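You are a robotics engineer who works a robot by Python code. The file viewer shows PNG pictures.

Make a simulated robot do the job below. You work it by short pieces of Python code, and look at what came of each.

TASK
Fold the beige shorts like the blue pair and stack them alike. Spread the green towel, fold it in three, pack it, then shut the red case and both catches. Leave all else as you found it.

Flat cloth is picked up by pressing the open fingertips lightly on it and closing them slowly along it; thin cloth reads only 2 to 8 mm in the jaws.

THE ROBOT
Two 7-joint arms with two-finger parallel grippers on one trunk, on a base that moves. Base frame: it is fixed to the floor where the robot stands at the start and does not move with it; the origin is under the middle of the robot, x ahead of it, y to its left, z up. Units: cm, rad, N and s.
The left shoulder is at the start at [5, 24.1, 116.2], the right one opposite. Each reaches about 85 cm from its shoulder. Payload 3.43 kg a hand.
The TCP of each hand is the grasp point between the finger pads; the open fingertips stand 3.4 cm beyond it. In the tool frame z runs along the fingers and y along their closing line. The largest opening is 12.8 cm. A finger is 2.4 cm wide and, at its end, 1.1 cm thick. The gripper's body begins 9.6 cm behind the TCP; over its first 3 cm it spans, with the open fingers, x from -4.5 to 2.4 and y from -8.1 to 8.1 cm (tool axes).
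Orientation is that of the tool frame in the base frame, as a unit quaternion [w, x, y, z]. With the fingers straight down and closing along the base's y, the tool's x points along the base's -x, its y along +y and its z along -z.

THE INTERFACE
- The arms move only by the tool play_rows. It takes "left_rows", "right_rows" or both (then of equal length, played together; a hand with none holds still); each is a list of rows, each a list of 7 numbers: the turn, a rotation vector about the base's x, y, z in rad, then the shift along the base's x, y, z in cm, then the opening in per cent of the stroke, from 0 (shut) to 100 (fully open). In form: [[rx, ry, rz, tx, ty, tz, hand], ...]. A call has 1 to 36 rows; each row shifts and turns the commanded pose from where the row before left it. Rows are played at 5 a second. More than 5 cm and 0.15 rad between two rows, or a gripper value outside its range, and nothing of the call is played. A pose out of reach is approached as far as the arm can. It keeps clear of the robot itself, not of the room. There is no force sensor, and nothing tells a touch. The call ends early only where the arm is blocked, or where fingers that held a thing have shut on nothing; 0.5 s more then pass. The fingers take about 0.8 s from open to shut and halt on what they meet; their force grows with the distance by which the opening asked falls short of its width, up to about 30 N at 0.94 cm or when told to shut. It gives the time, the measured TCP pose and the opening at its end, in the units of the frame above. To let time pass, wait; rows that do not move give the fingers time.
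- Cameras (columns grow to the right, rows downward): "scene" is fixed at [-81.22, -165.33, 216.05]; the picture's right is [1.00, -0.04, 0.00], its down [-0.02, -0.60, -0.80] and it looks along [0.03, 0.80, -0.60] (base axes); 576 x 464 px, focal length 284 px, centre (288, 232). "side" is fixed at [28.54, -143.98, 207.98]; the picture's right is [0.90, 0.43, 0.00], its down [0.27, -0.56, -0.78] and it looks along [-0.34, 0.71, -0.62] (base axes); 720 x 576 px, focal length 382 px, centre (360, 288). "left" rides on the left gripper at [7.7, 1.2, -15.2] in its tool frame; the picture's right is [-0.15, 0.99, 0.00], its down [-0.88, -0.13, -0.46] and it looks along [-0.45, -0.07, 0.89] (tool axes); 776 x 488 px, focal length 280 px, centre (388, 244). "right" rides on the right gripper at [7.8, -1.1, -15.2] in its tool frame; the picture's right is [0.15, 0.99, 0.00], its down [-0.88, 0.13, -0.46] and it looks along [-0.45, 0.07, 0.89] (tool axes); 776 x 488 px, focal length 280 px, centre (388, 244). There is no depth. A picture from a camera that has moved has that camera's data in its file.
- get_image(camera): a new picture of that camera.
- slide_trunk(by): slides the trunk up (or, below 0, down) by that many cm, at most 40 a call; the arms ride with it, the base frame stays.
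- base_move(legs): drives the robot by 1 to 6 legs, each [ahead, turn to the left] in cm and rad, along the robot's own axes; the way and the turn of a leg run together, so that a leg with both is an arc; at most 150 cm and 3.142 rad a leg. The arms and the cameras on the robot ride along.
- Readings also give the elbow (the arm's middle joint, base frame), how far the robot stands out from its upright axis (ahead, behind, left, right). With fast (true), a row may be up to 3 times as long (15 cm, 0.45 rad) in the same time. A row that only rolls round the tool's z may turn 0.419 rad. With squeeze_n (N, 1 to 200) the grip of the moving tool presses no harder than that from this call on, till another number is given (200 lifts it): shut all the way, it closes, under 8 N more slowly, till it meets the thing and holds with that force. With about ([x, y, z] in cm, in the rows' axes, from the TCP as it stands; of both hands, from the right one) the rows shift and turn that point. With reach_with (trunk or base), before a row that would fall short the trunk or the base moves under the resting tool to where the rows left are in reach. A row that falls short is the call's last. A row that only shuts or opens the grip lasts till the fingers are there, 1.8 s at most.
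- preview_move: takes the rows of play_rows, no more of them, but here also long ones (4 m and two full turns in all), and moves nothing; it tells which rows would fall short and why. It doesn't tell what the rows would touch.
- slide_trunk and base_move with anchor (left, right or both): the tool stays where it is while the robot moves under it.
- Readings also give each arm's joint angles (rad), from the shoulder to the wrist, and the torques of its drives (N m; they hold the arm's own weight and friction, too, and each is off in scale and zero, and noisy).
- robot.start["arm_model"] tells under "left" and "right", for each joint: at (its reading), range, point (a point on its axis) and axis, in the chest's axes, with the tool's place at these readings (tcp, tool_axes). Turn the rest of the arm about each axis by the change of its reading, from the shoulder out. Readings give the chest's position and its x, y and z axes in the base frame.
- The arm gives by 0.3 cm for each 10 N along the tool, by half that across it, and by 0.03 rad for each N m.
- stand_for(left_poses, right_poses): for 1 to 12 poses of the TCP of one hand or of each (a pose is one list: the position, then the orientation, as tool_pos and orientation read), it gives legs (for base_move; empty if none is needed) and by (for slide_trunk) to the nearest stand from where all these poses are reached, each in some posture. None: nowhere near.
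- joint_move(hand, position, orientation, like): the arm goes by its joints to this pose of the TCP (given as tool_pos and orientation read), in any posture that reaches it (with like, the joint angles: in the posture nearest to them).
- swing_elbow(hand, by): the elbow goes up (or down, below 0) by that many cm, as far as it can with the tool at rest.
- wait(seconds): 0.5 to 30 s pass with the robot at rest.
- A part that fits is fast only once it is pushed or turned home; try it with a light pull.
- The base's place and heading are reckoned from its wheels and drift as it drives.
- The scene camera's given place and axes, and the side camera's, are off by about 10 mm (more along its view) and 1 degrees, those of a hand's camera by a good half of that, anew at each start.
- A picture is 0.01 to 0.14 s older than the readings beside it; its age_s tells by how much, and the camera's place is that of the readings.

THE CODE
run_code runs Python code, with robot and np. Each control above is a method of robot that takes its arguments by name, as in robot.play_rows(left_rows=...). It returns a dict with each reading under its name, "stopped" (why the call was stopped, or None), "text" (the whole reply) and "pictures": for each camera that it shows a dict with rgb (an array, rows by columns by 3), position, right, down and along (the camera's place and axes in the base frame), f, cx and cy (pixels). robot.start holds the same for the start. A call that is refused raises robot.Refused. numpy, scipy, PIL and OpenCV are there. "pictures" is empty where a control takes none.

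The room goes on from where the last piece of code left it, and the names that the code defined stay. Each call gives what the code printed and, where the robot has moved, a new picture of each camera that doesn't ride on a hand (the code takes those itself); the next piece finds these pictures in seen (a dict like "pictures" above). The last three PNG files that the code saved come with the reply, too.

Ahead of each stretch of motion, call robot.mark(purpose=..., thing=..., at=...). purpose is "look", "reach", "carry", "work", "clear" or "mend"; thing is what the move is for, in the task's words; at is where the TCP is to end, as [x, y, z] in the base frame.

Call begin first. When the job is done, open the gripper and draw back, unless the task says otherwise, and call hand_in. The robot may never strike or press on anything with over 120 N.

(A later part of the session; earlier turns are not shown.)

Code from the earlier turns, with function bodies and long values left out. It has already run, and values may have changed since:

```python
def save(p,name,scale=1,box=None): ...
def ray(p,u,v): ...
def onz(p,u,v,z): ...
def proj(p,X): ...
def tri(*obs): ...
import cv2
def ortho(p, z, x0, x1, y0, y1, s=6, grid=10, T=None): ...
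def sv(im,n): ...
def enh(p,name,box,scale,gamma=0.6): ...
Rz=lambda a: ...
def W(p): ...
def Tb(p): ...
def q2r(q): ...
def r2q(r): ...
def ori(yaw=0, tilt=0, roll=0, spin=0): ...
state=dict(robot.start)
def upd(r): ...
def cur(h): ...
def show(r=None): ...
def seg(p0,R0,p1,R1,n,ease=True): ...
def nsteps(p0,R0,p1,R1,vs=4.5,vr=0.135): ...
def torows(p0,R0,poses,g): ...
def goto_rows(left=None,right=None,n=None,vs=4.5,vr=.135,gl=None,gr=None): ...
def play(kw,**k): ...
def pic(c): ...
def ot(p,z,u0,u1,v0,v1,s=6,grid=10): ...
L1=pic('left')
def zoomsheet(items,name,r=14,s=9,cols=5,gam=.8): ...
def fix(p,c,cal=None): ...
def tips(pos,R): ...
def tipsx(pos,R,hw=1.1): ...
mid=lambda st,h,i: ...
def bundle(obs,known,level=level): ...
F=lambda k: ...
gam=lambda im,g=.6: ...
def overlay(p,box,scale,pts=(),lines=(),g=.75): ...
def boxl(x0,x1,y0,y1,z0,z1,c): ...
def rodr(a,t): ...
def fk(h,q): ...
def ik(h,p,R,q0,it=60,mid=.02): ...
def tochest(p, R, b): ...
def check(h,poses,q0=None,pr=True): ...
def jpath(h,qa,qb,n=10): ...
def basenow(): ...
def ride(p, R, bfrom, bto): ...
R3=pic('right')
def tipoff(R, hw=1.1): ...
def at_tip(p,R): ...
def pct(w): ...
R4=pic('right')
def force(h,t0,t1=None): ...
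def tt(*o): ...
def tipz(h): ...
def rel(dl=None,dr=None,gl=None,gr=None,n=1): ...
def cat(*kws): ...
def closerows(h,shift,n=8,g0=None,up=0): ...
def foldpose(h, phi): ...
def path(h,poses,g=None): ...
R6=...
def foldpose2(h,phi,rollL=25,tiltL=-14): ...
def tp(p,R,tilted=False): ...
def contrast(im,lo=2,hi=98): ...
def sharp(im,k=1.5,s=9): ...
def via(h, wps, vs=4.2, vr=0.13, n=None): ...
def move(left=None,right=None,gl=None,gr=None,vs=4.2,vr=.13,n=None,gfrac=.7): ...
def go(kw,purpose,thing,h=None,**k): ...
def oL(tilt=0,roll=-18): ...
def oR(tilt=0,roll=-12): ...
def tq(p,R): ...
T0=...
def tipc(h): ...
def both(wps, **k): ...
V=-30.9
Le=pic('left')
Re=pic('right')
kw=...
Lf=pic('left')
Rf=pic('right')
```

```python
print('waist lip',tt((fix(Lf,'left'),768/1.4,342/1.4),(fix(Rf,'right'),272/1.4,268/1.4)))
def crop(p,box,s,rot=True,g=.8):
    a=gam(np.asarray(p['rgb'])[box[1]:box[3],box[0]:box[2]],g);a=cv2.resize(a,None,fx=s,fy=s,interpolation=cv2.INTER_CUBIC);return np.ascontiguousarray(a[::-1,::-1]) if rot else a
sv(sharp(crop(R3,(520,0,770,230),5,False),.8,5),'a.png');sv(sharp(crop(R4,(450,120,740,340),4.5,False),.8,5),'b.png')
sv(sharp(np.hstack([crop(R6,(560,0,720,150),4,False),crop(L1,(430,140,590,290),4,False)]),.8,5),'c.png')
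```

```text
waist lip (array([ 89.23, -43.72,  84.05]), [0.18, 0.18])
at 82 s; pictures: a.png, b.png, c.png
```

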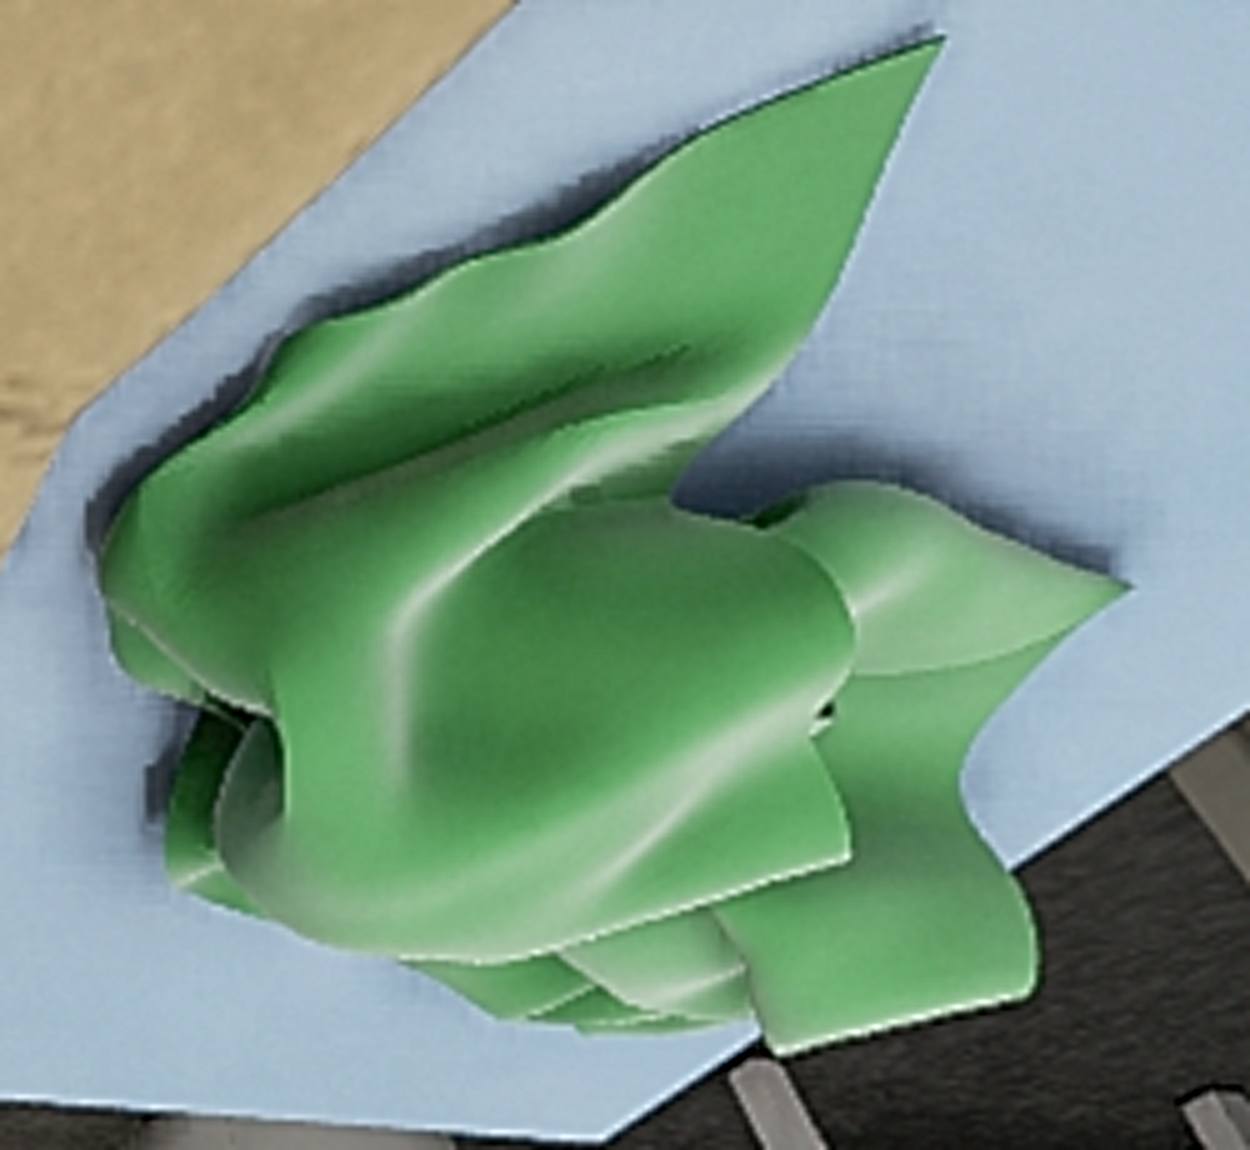

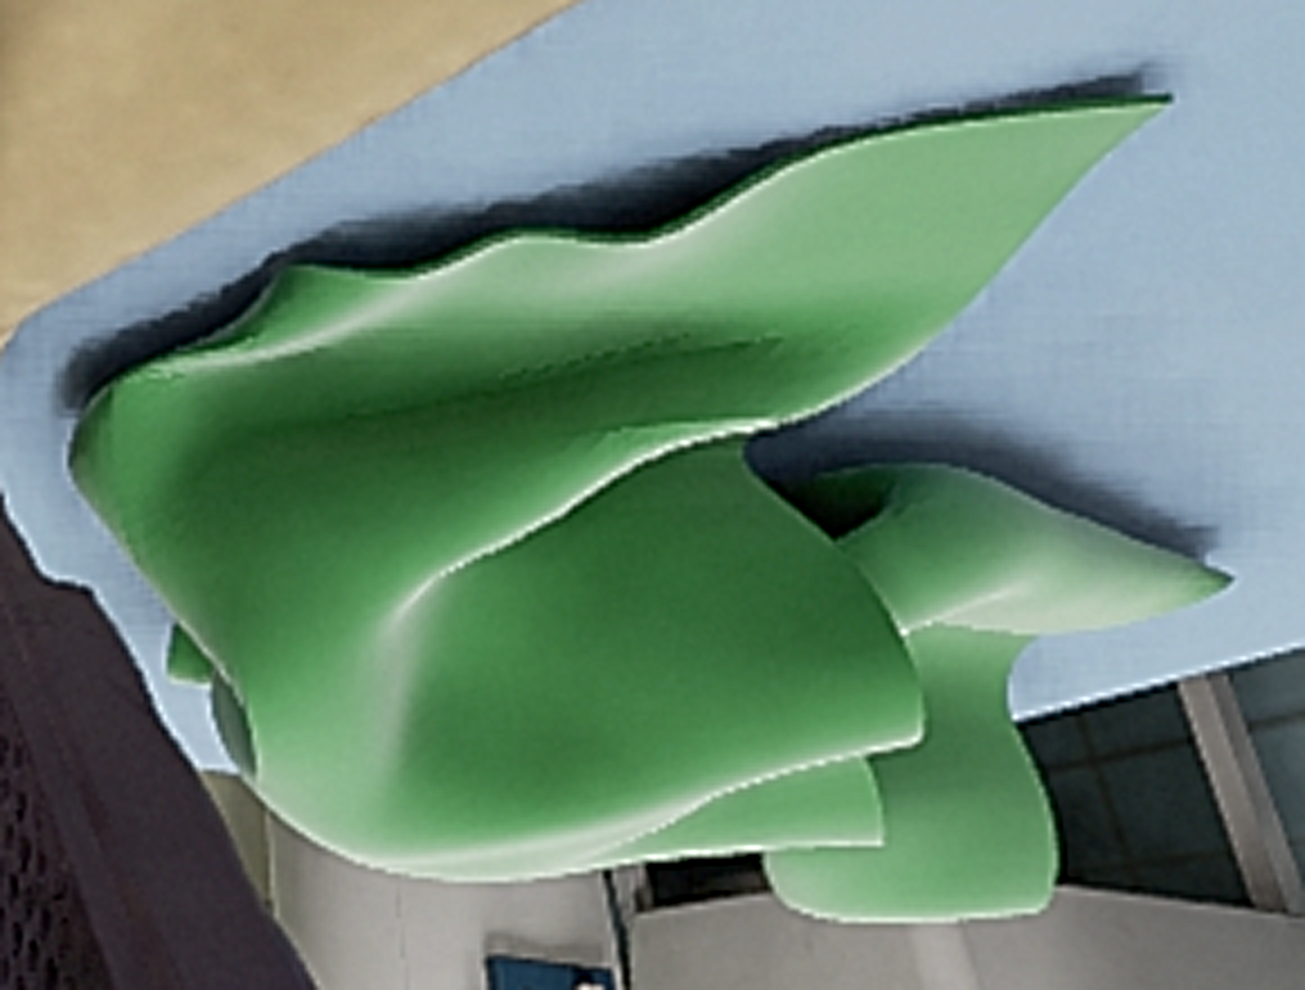

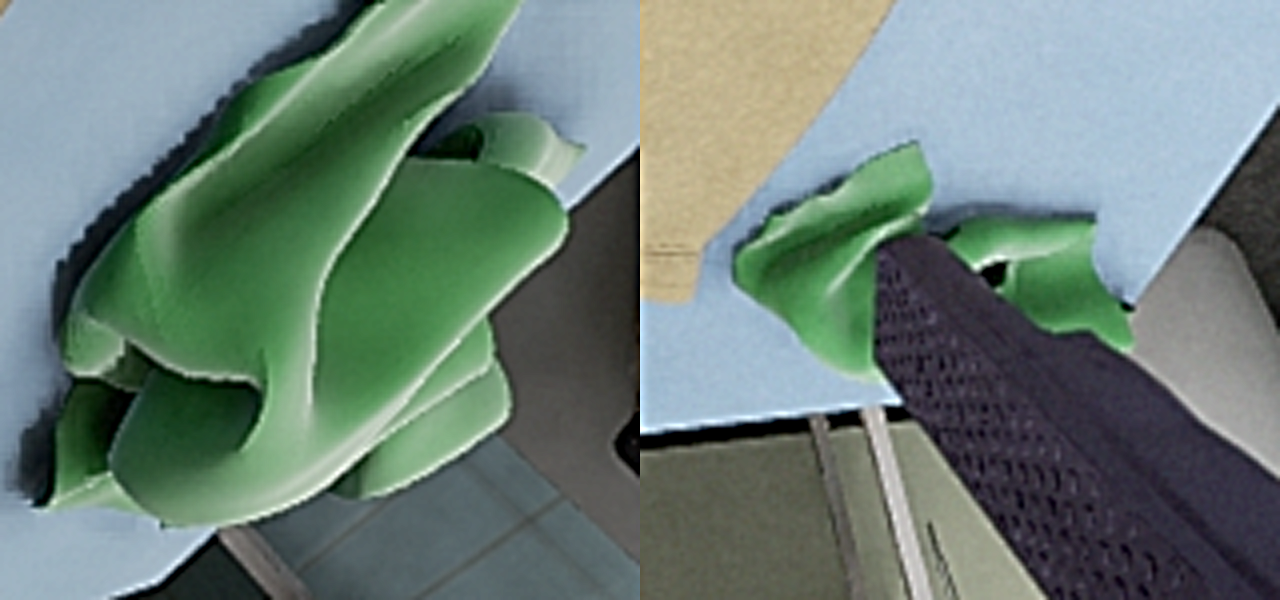

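```python
robot.mark(purpose='reach',thing='green towel',at=W([76,-3,99]).tolist())
r=upd(robot.base_move(legs=[[0,float(np.radians(31))]]));show(r)
oA=ori(-15,24)
check('left',[(*at_tip([94.5,45.2,78],oA),basenow())],state['left_joint angles'])
kw=move(left=[tq([80,20,96],ori(-10,12,-8,-45)),at_tip([91,46,88],oA)],right=[tq([74,-8,101],ori(35,30))],gl=pct(4),gr=pct(8))
r=go(kw,'reach','green towel','left')
Lg=pic('left');Rg=pic('right');save(Lg,'l.png',1.4);save(Rg,'r.png',1.4)
sv(np.hstack([ot(fix(Lg,'left'),78.5,84,120,34,66,s=18,grid=2),ot(fix(Rg,'right'),78.5,84,120,34,66,s=18,grid=2)]),'o.png')
```

```text
left uvz [76.06 -2.69 98.82] z-axis [ 0.17 -0.26 -0.95] y-axis [0.86 0.52 0.02] w 3.2 elbow [ 62.  32. 121.] q [ 1.7   0.14 -1.57  1.63  1.59 -1.28  0.3 ]
right uvz [ 86.   -19.44  98.98] z-axis [ 0.12 -0.17 -0.98] y-axis [-0.86 -0.51 -0.02] w 3.2 elbow [ 66. -40. 123.] q [ 1.88  0.8  -1.83  1.7   1.59 -1.6  -1.07]
base uv [31.8 -0.3] hd 0.17 chest z 116.74 t 84.2
l [94. 45. 82.] (31.79, -0.33, 9.74, 116.74) err 0.0 q [ 1.25  0.57 -1.33  0.68  1.52 -1.01 -0.4 ] elb [ 56.  44. 109.] wr(chest) [ 60.  38. -14.] d 59
left uvz [90.62 46.16 91.57] z-axis [ 0.39 -0.11 -0.91] y-axis [ 0.26  0.96 -0.  ] w 4.1 elbow [ 51.  49. 115.] q [ 1.49  0.81 -1.55  1.06  1.63 -1.1  -0.22]
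right uvz [ 72.61  -8.91 103.94] z-axis [ 0.41  0.29 -0.87] y-axis [-0.58  0.82  0.  ] w 7.92 elbow [ 61. -46. 124.] q [ 1.98  1.04 -1.66  2.45  1.46 -1.28  1.02]
base uv [31.8 -0.3] hd 0.17 chest z 116.75 t 87.9
at 88 s; pictures: scene, side, l.png, r.png, o.png
```

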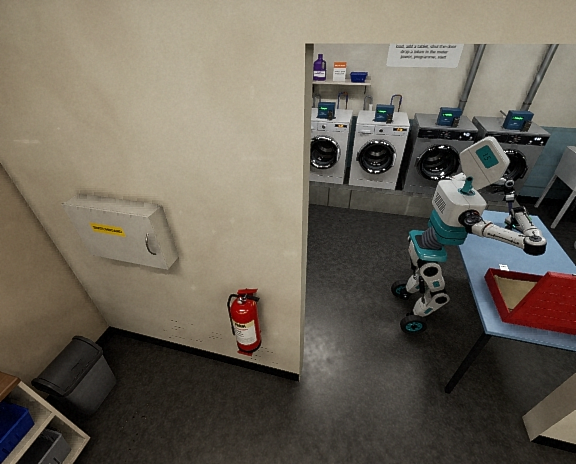

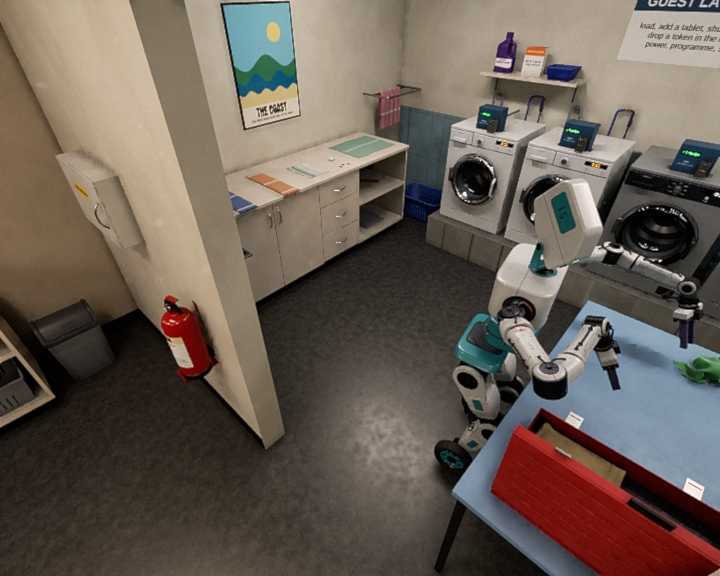

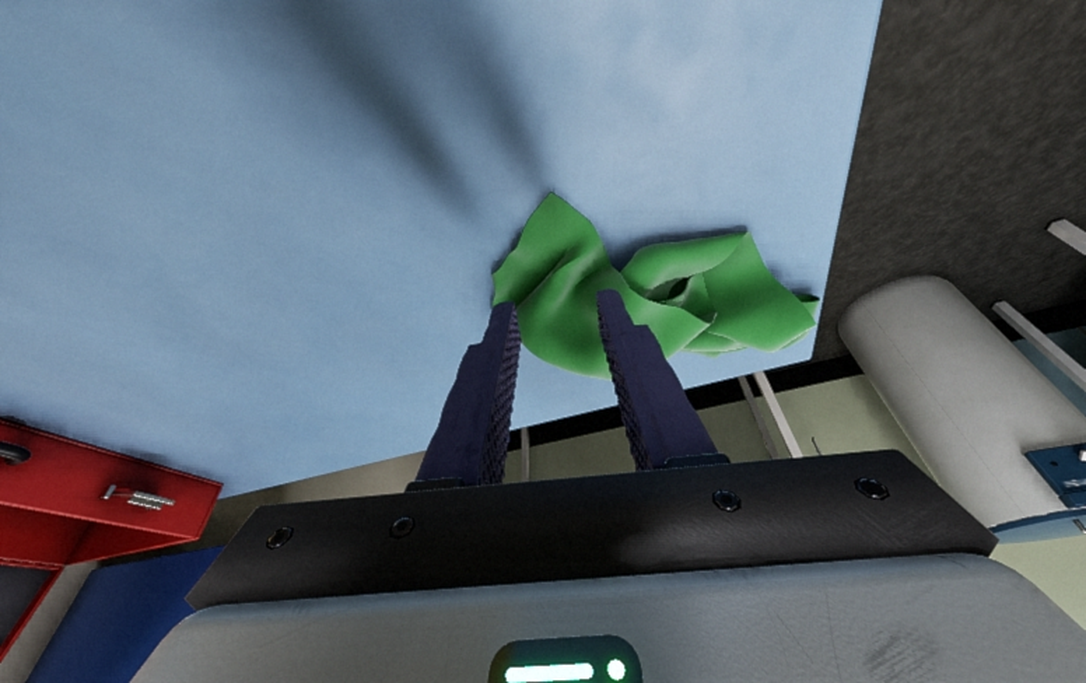

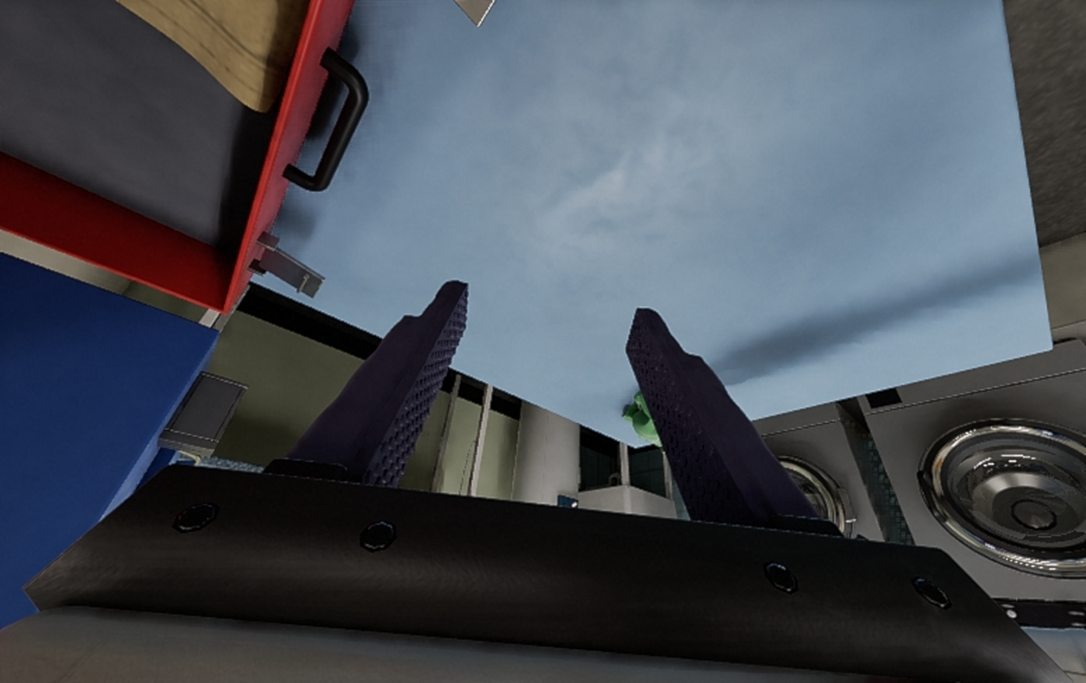

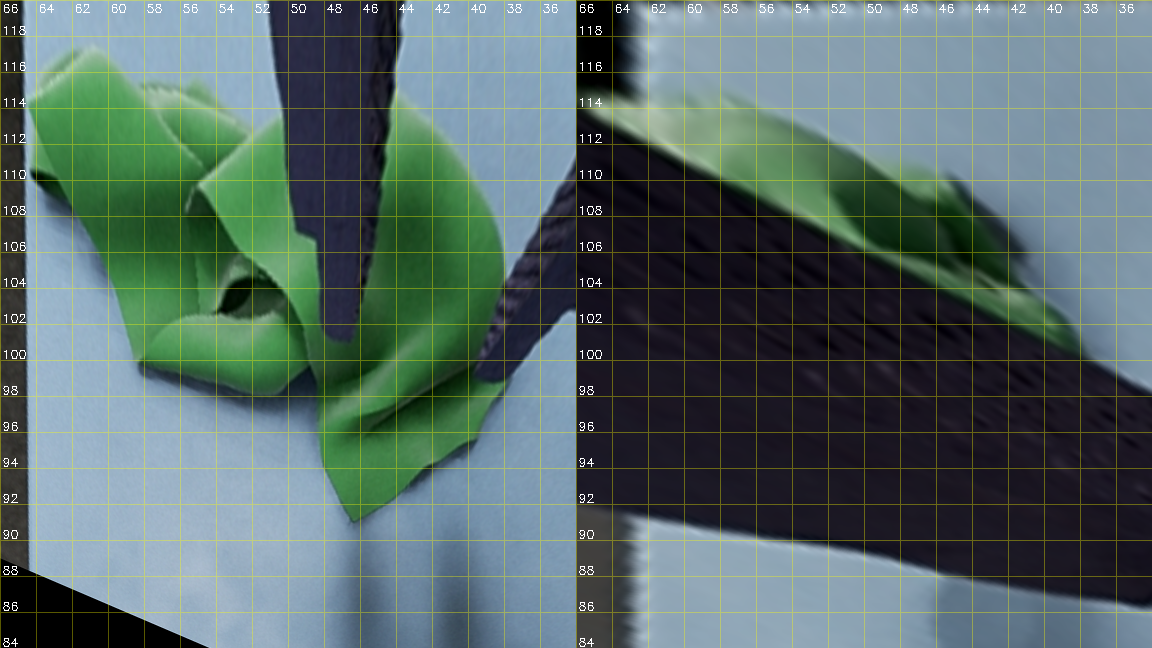

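```python
kw=move(left=[at_tip([93.2,45.8,82],oA),at_tip([94.1,45.55,79.6],oA)],gl=pct(3.8),vs=3)
r=go(kw,'reach','green towel','left')
T0['left']=np.array(state['left_joint torques'])
r=play(rel([0,0,-1.85],None,n=3));print(tipz('left'),force('left',T0['left']))
enh(pic('left'),'l.png',(238,120,538,340),3.5,.8)
```

```text
left uvz [93.69 45.58 83.07] z-axis [ 0.39 -0.11 -0.91] y-axis [ 0.26  0.97 -0.  ] w 3.8 elbow [ 55.  45. 111.] q [ 1.35  0.62 -1.55  0.74  1.68 -0.97 -0.36]
right uvz [ 72.62  -8.91 103.93] z-axis [ 0.41  0.29 -0.87] y-axis [-0.58  0.82  0.  ] w 7.92 elbow [ 61. -46. 124.] q [ 1.98  1.04 -1.66  2.44  1.46 -1.28  1.02]
base uv [31.8 -0.3] hd 0.17 chest z 116.77 t 89.0
[94.16 45.55 78.15] [-0.9 -0.9 -5.2]
at 90 s; pictures: scene, side, l.png
```

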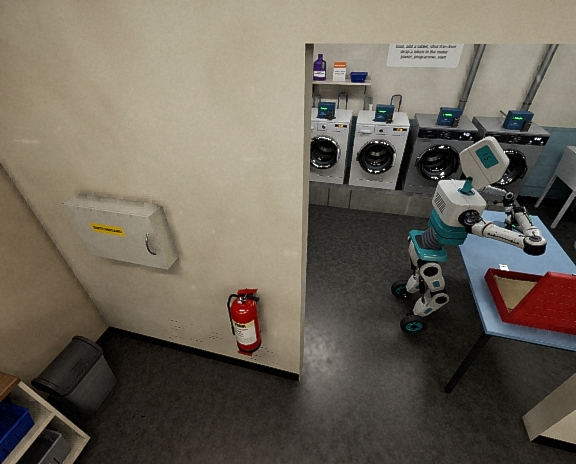

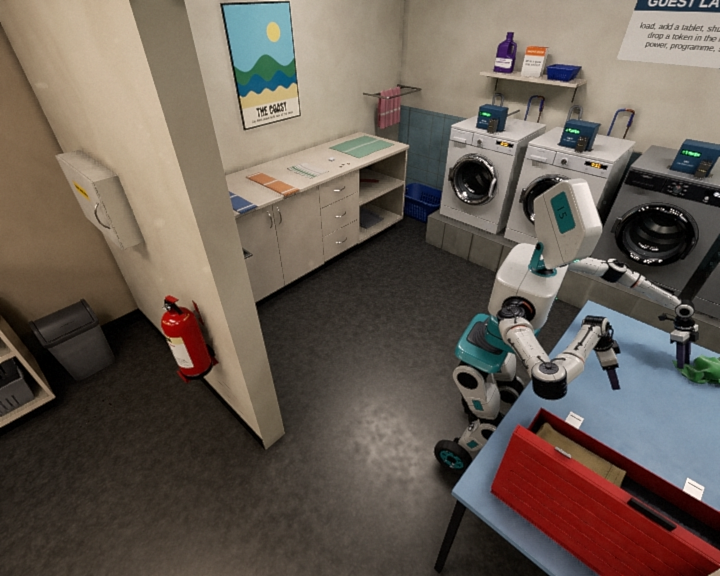

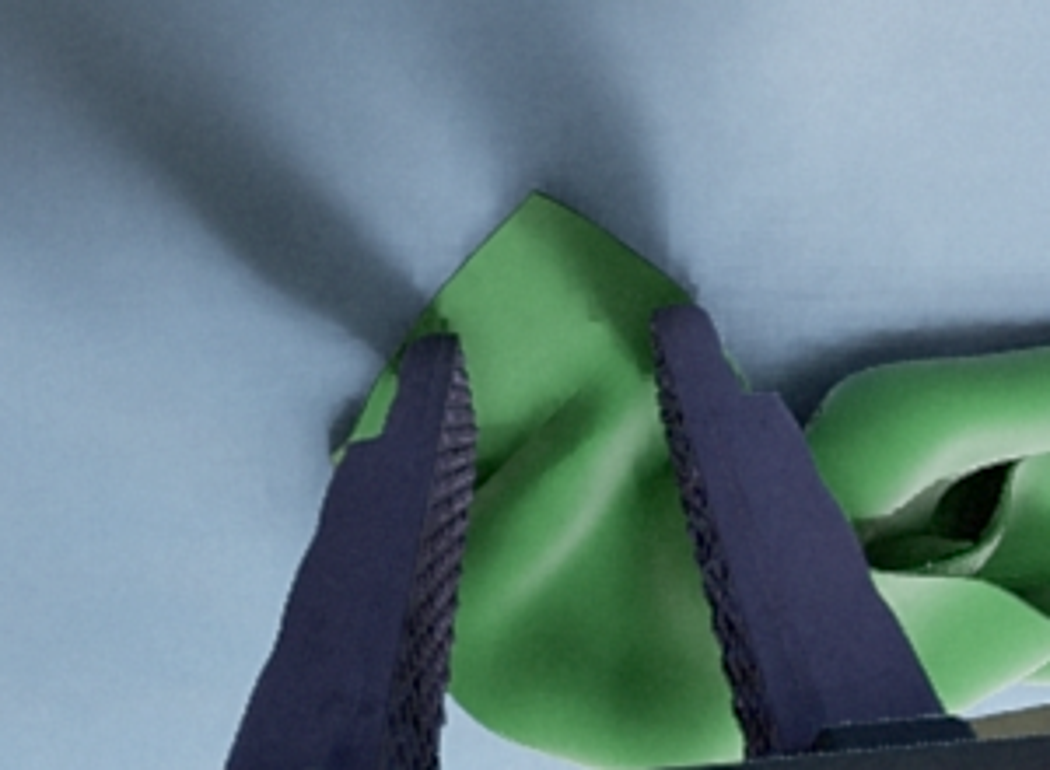

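```python
robot.mark(purpose='reach',thing='green towel',at=cur('left')[0].tolist())
r=play(closerows('left',[0,0,0],n=7));print(state['left_gripper_width'])
enh(pic('left'),'l.png',(238,120,538,340),3.5,.8)
if state['left_gripper_width']>0.12:
    kw=move(left=[tq([94,45,86],oA),tq([91,41,102],ori(-15,32)),tq([85,33,116],ori(-18,42)),tq([80,26,126],ori(-20,50))],right=[tq([74,-6,101],ori(70,50))],vs=3.6)
    r=go(kw,'work','green towel','left')
    Lh=pic('left');Rh=pic('right');save(Lh,'l2.png',1.4);save(Rh,'r.png',1.4)
```

```text
0.28
left uvz [ 77.44  26.9  127.7 ] z-axis [ 0.72 -0.26 -0.64] y-axis [ 0.34  0.94 -0.  ] w 0.28 elbow [ 44.  52. 126.] q [ 2.09  1.   -1.3   1.87  1.7  -1.35  0.48]
right uvz [ 73.23  -8.45 103.15] z-axis [ 0.27  0.72 -0.64] y-axis [-0.94  0.35  0.  ] w 7.92 elbow [ 53. -52. 118.] q [ 1.75  1.41 -1.69  2.38  1.72 -0.72 -0.11]
base uv [31.8 -0.3] hd 0.17 chest z 116.64 t 111.3
at 111 s; pictures: scene, side, l.png, l2.png, r.png
```

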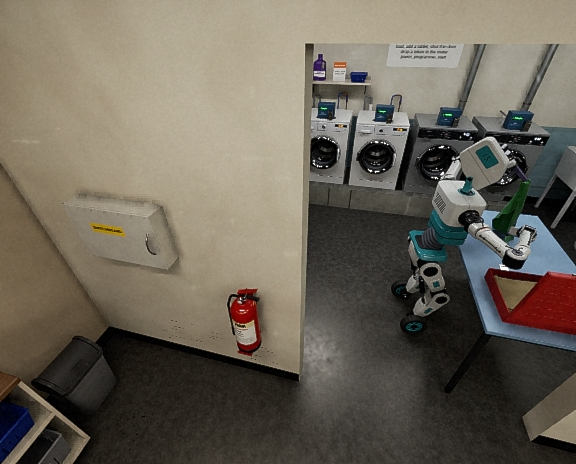

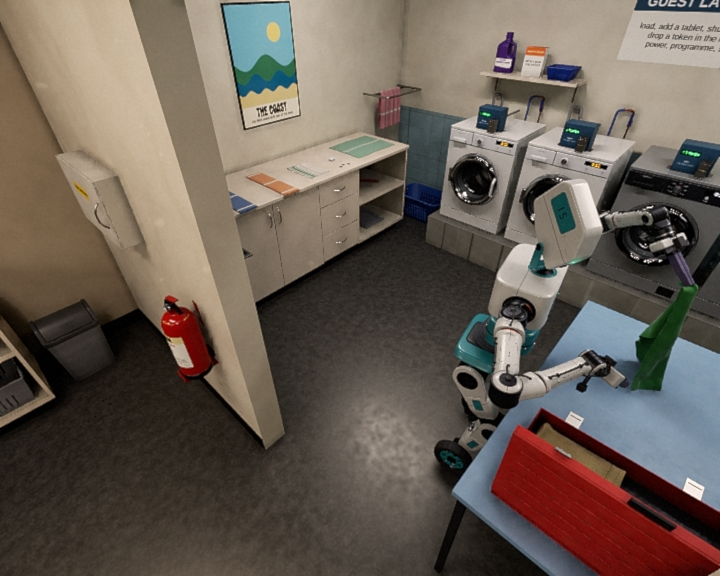

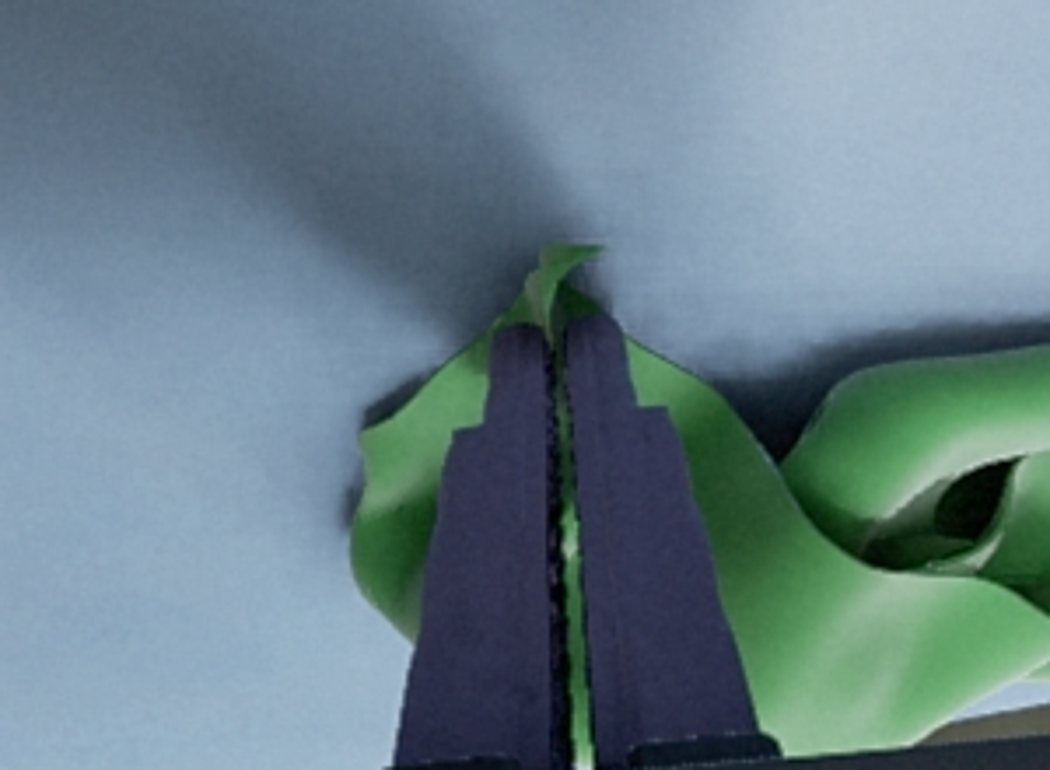

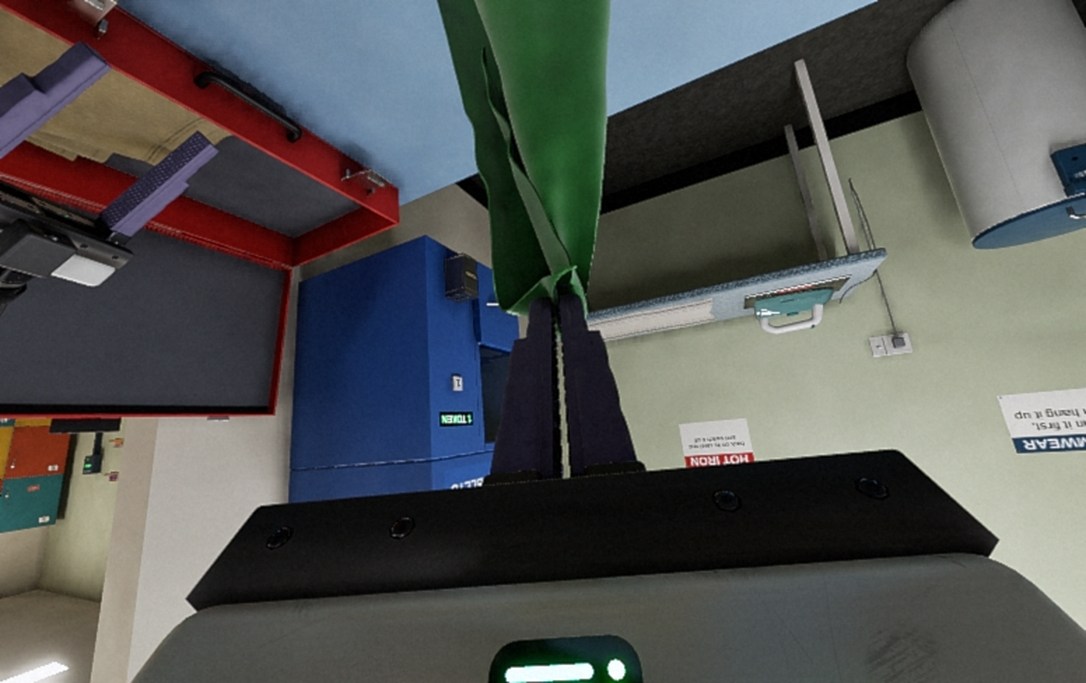

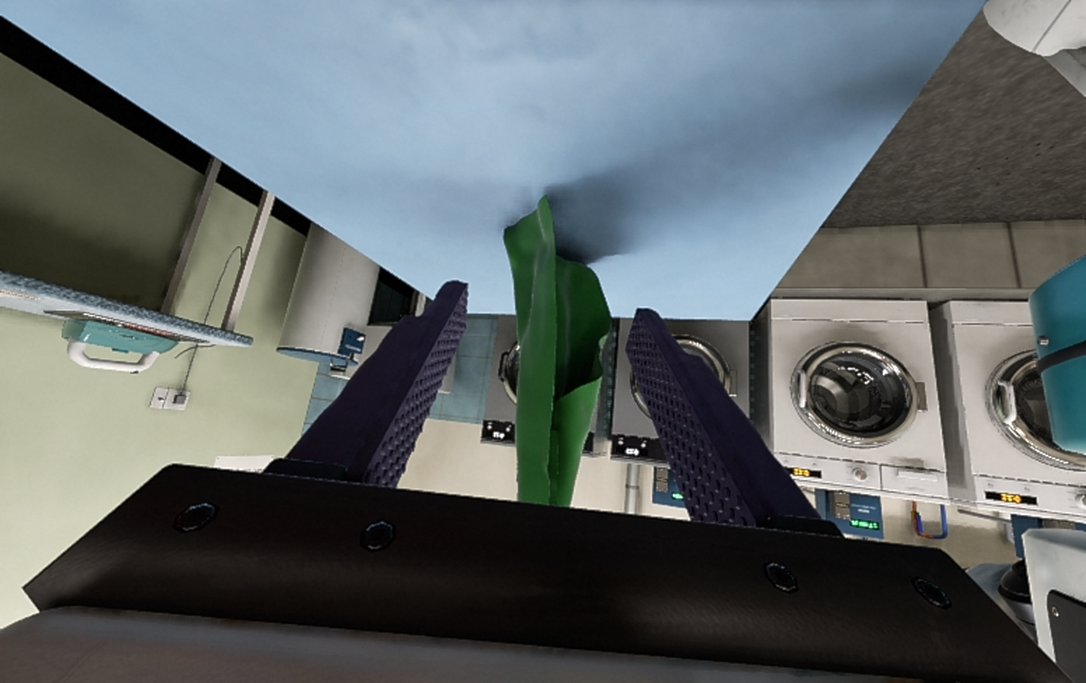

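```python
Dh=pic('side');Sh=pic('scene')
sv(sharp(crop(Rh,(330,125,470,370),5,True,.55),.8,5),'a.png')
sv(np.hstack([sharp(crop(Dh,(615,270,715,405),8,False,.55),.8,6),sharp(crop(Sh,(480,165,540,255),12,False,.55),.8,8)]),'b.png')
sv(sharp(crop(Lh,(290,0,470,240),4.5,True,.55),.8,5),'c.png')
print(r['text'][:200],len(kw['left_rows']))
```

```text
clock: 111.3
left_tool_pos: [81.94, 2.57, 127.7]
left_orientation: [0.399, 0.29, 0.859, -0.136]
left_gripper_width: 0.28
left_joint angles: [2.094, 1.0, -1.304, 1.874, 1.702, -1.354, 0.478]
left_joint 19
at 114 s; pictures: a.png, b.png, c.png
```

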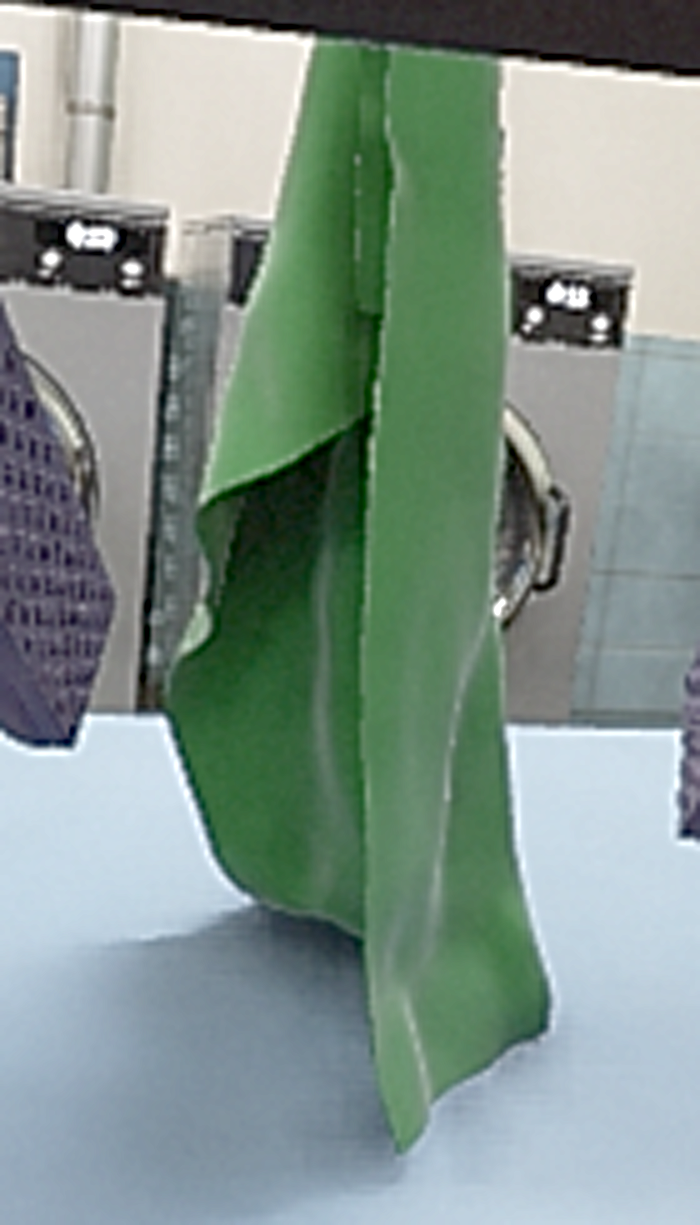

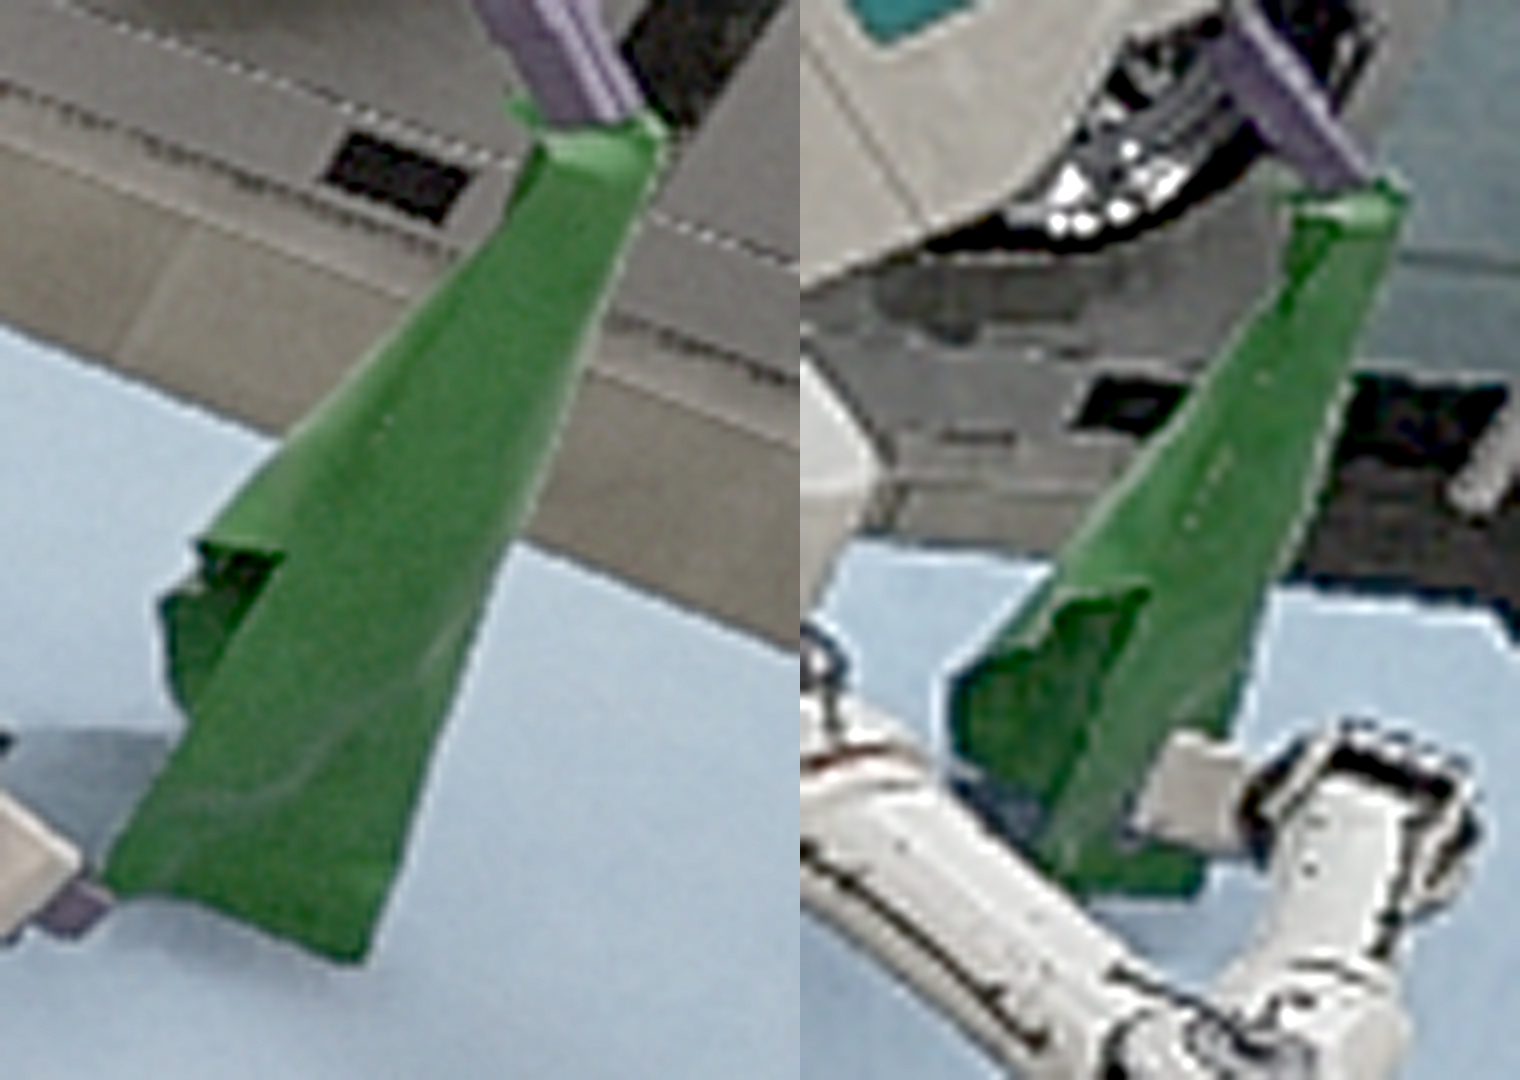

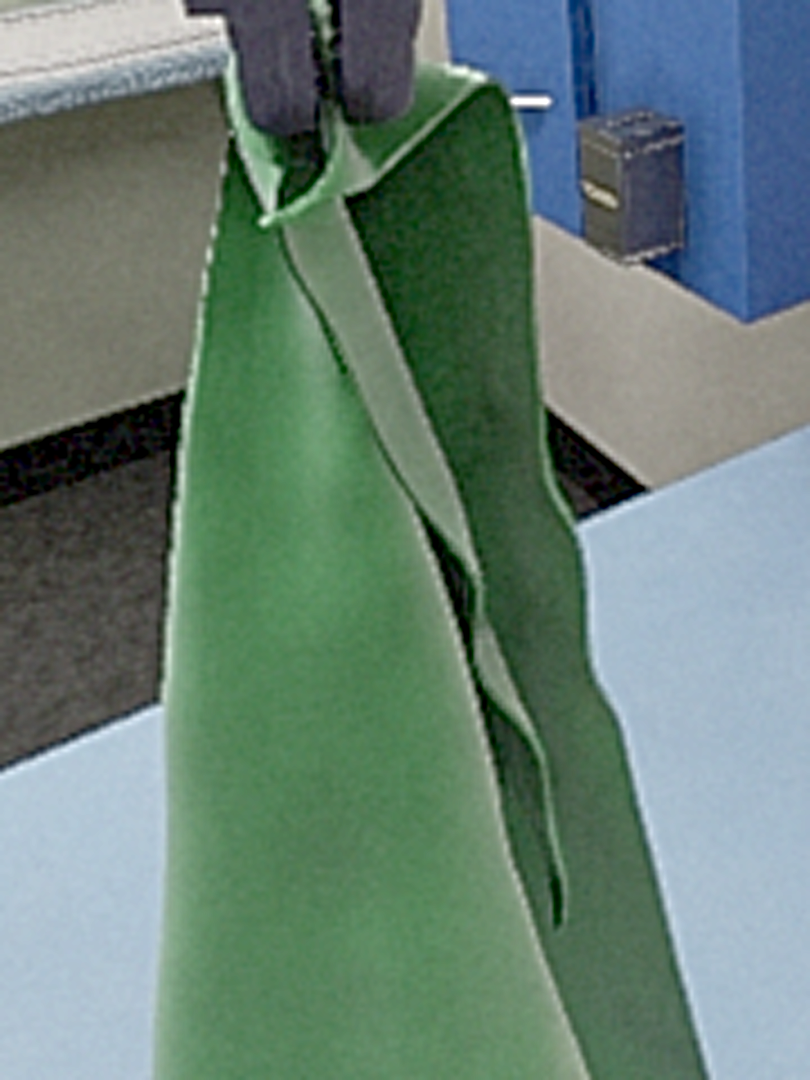

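```python
FRh,FLh,FDh,FSh=fix(Rh,'right'),fix(Lh,'left'),fix(Dh,'side'),fix(Sh,'scene')
ra=lambda x,y:(FRh,470-x/5,370-y/5); lc=lambda x,y:(FLh,470-x/4.5,240-y/4.5); db=lambda x,y:(FDh,615+x/8,270+y/8); sb=lambda x,y:(FSh,480+(x-800)/12,165+y/12)
print('B',tt(ra(362,315),lc(558,925)))
print('D',tt(ra(402,1152),db(105,893)))
print('far bottom',tt(ra(550,1030),db(365,965),sb(1200,893)))
print('bulge',tt(ra(200,505),db(195,542)),tt(ra(168,695),db(158,598),sb(952,680)))
print('A tip',tt(lc(262,222),db(505,95)), tipc('left'))
R2_=pic('right');print(np.abs(R2_['rgb'].astype(int)-Rh['rgb']).mean())
sv(sharp(crop(R2_,(330,125,470,370),5,True,.55),.8,5),'a.png')
```

```text
B (array([ 80.15,  22.66, 105.71]), [0.26, 0.26])
D (array([80.67, 13.06, 82.48]), [1.72, 1.72])
far bottom (array([91.36, 24.55, 78.12]), [0.35, 0.03, 0.36])
bulge (array([75.49, 23.34, 98.68]), [0.29, 0.29]) (array([75.56, 30.75, 88.92]), [0.75, 0.49, 0.97])
A tip (array([ 76.9 ,  28.18, 124.26]), [0.17, 0.17]) [ 79.88  26.01 125.51]
13.833656378513886
at 114 s; pictures: a.png
```

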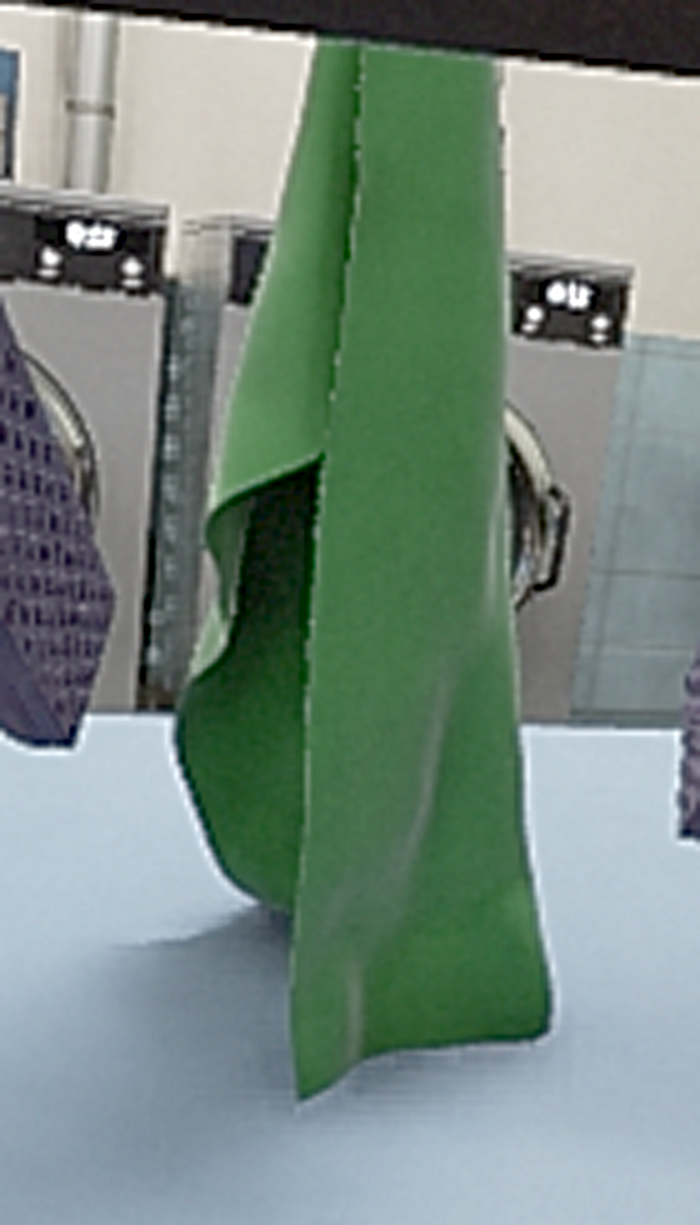

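```python
Rh=pic('right');Lh=pic('left');Dh=pic('side');Sh=pic('scene')
FRh,FLh,FDh,FSh=fix(Rh,'right'),fix(Lh,'left'),fix(Dh,'side'),fix(Sh,'scene')
sv(sharp(crop(Rh,(330,125,470,370),5,True,.55),.8,5),'a.png')
sv(np.hstack([sharp(crop(Dh,(615,270,715,405),8,False,.55),.8,6),sharp(crop(Sh,(480,165,540,255),12,False,.55),.8,8)]),'b.png')
sv(sharp(crop(Lh,(290,0,470,240),4.5,True,.55),.8,5),'c.png')
```

```text
at 114 s; pictures: a.png, b.png, c.png
```

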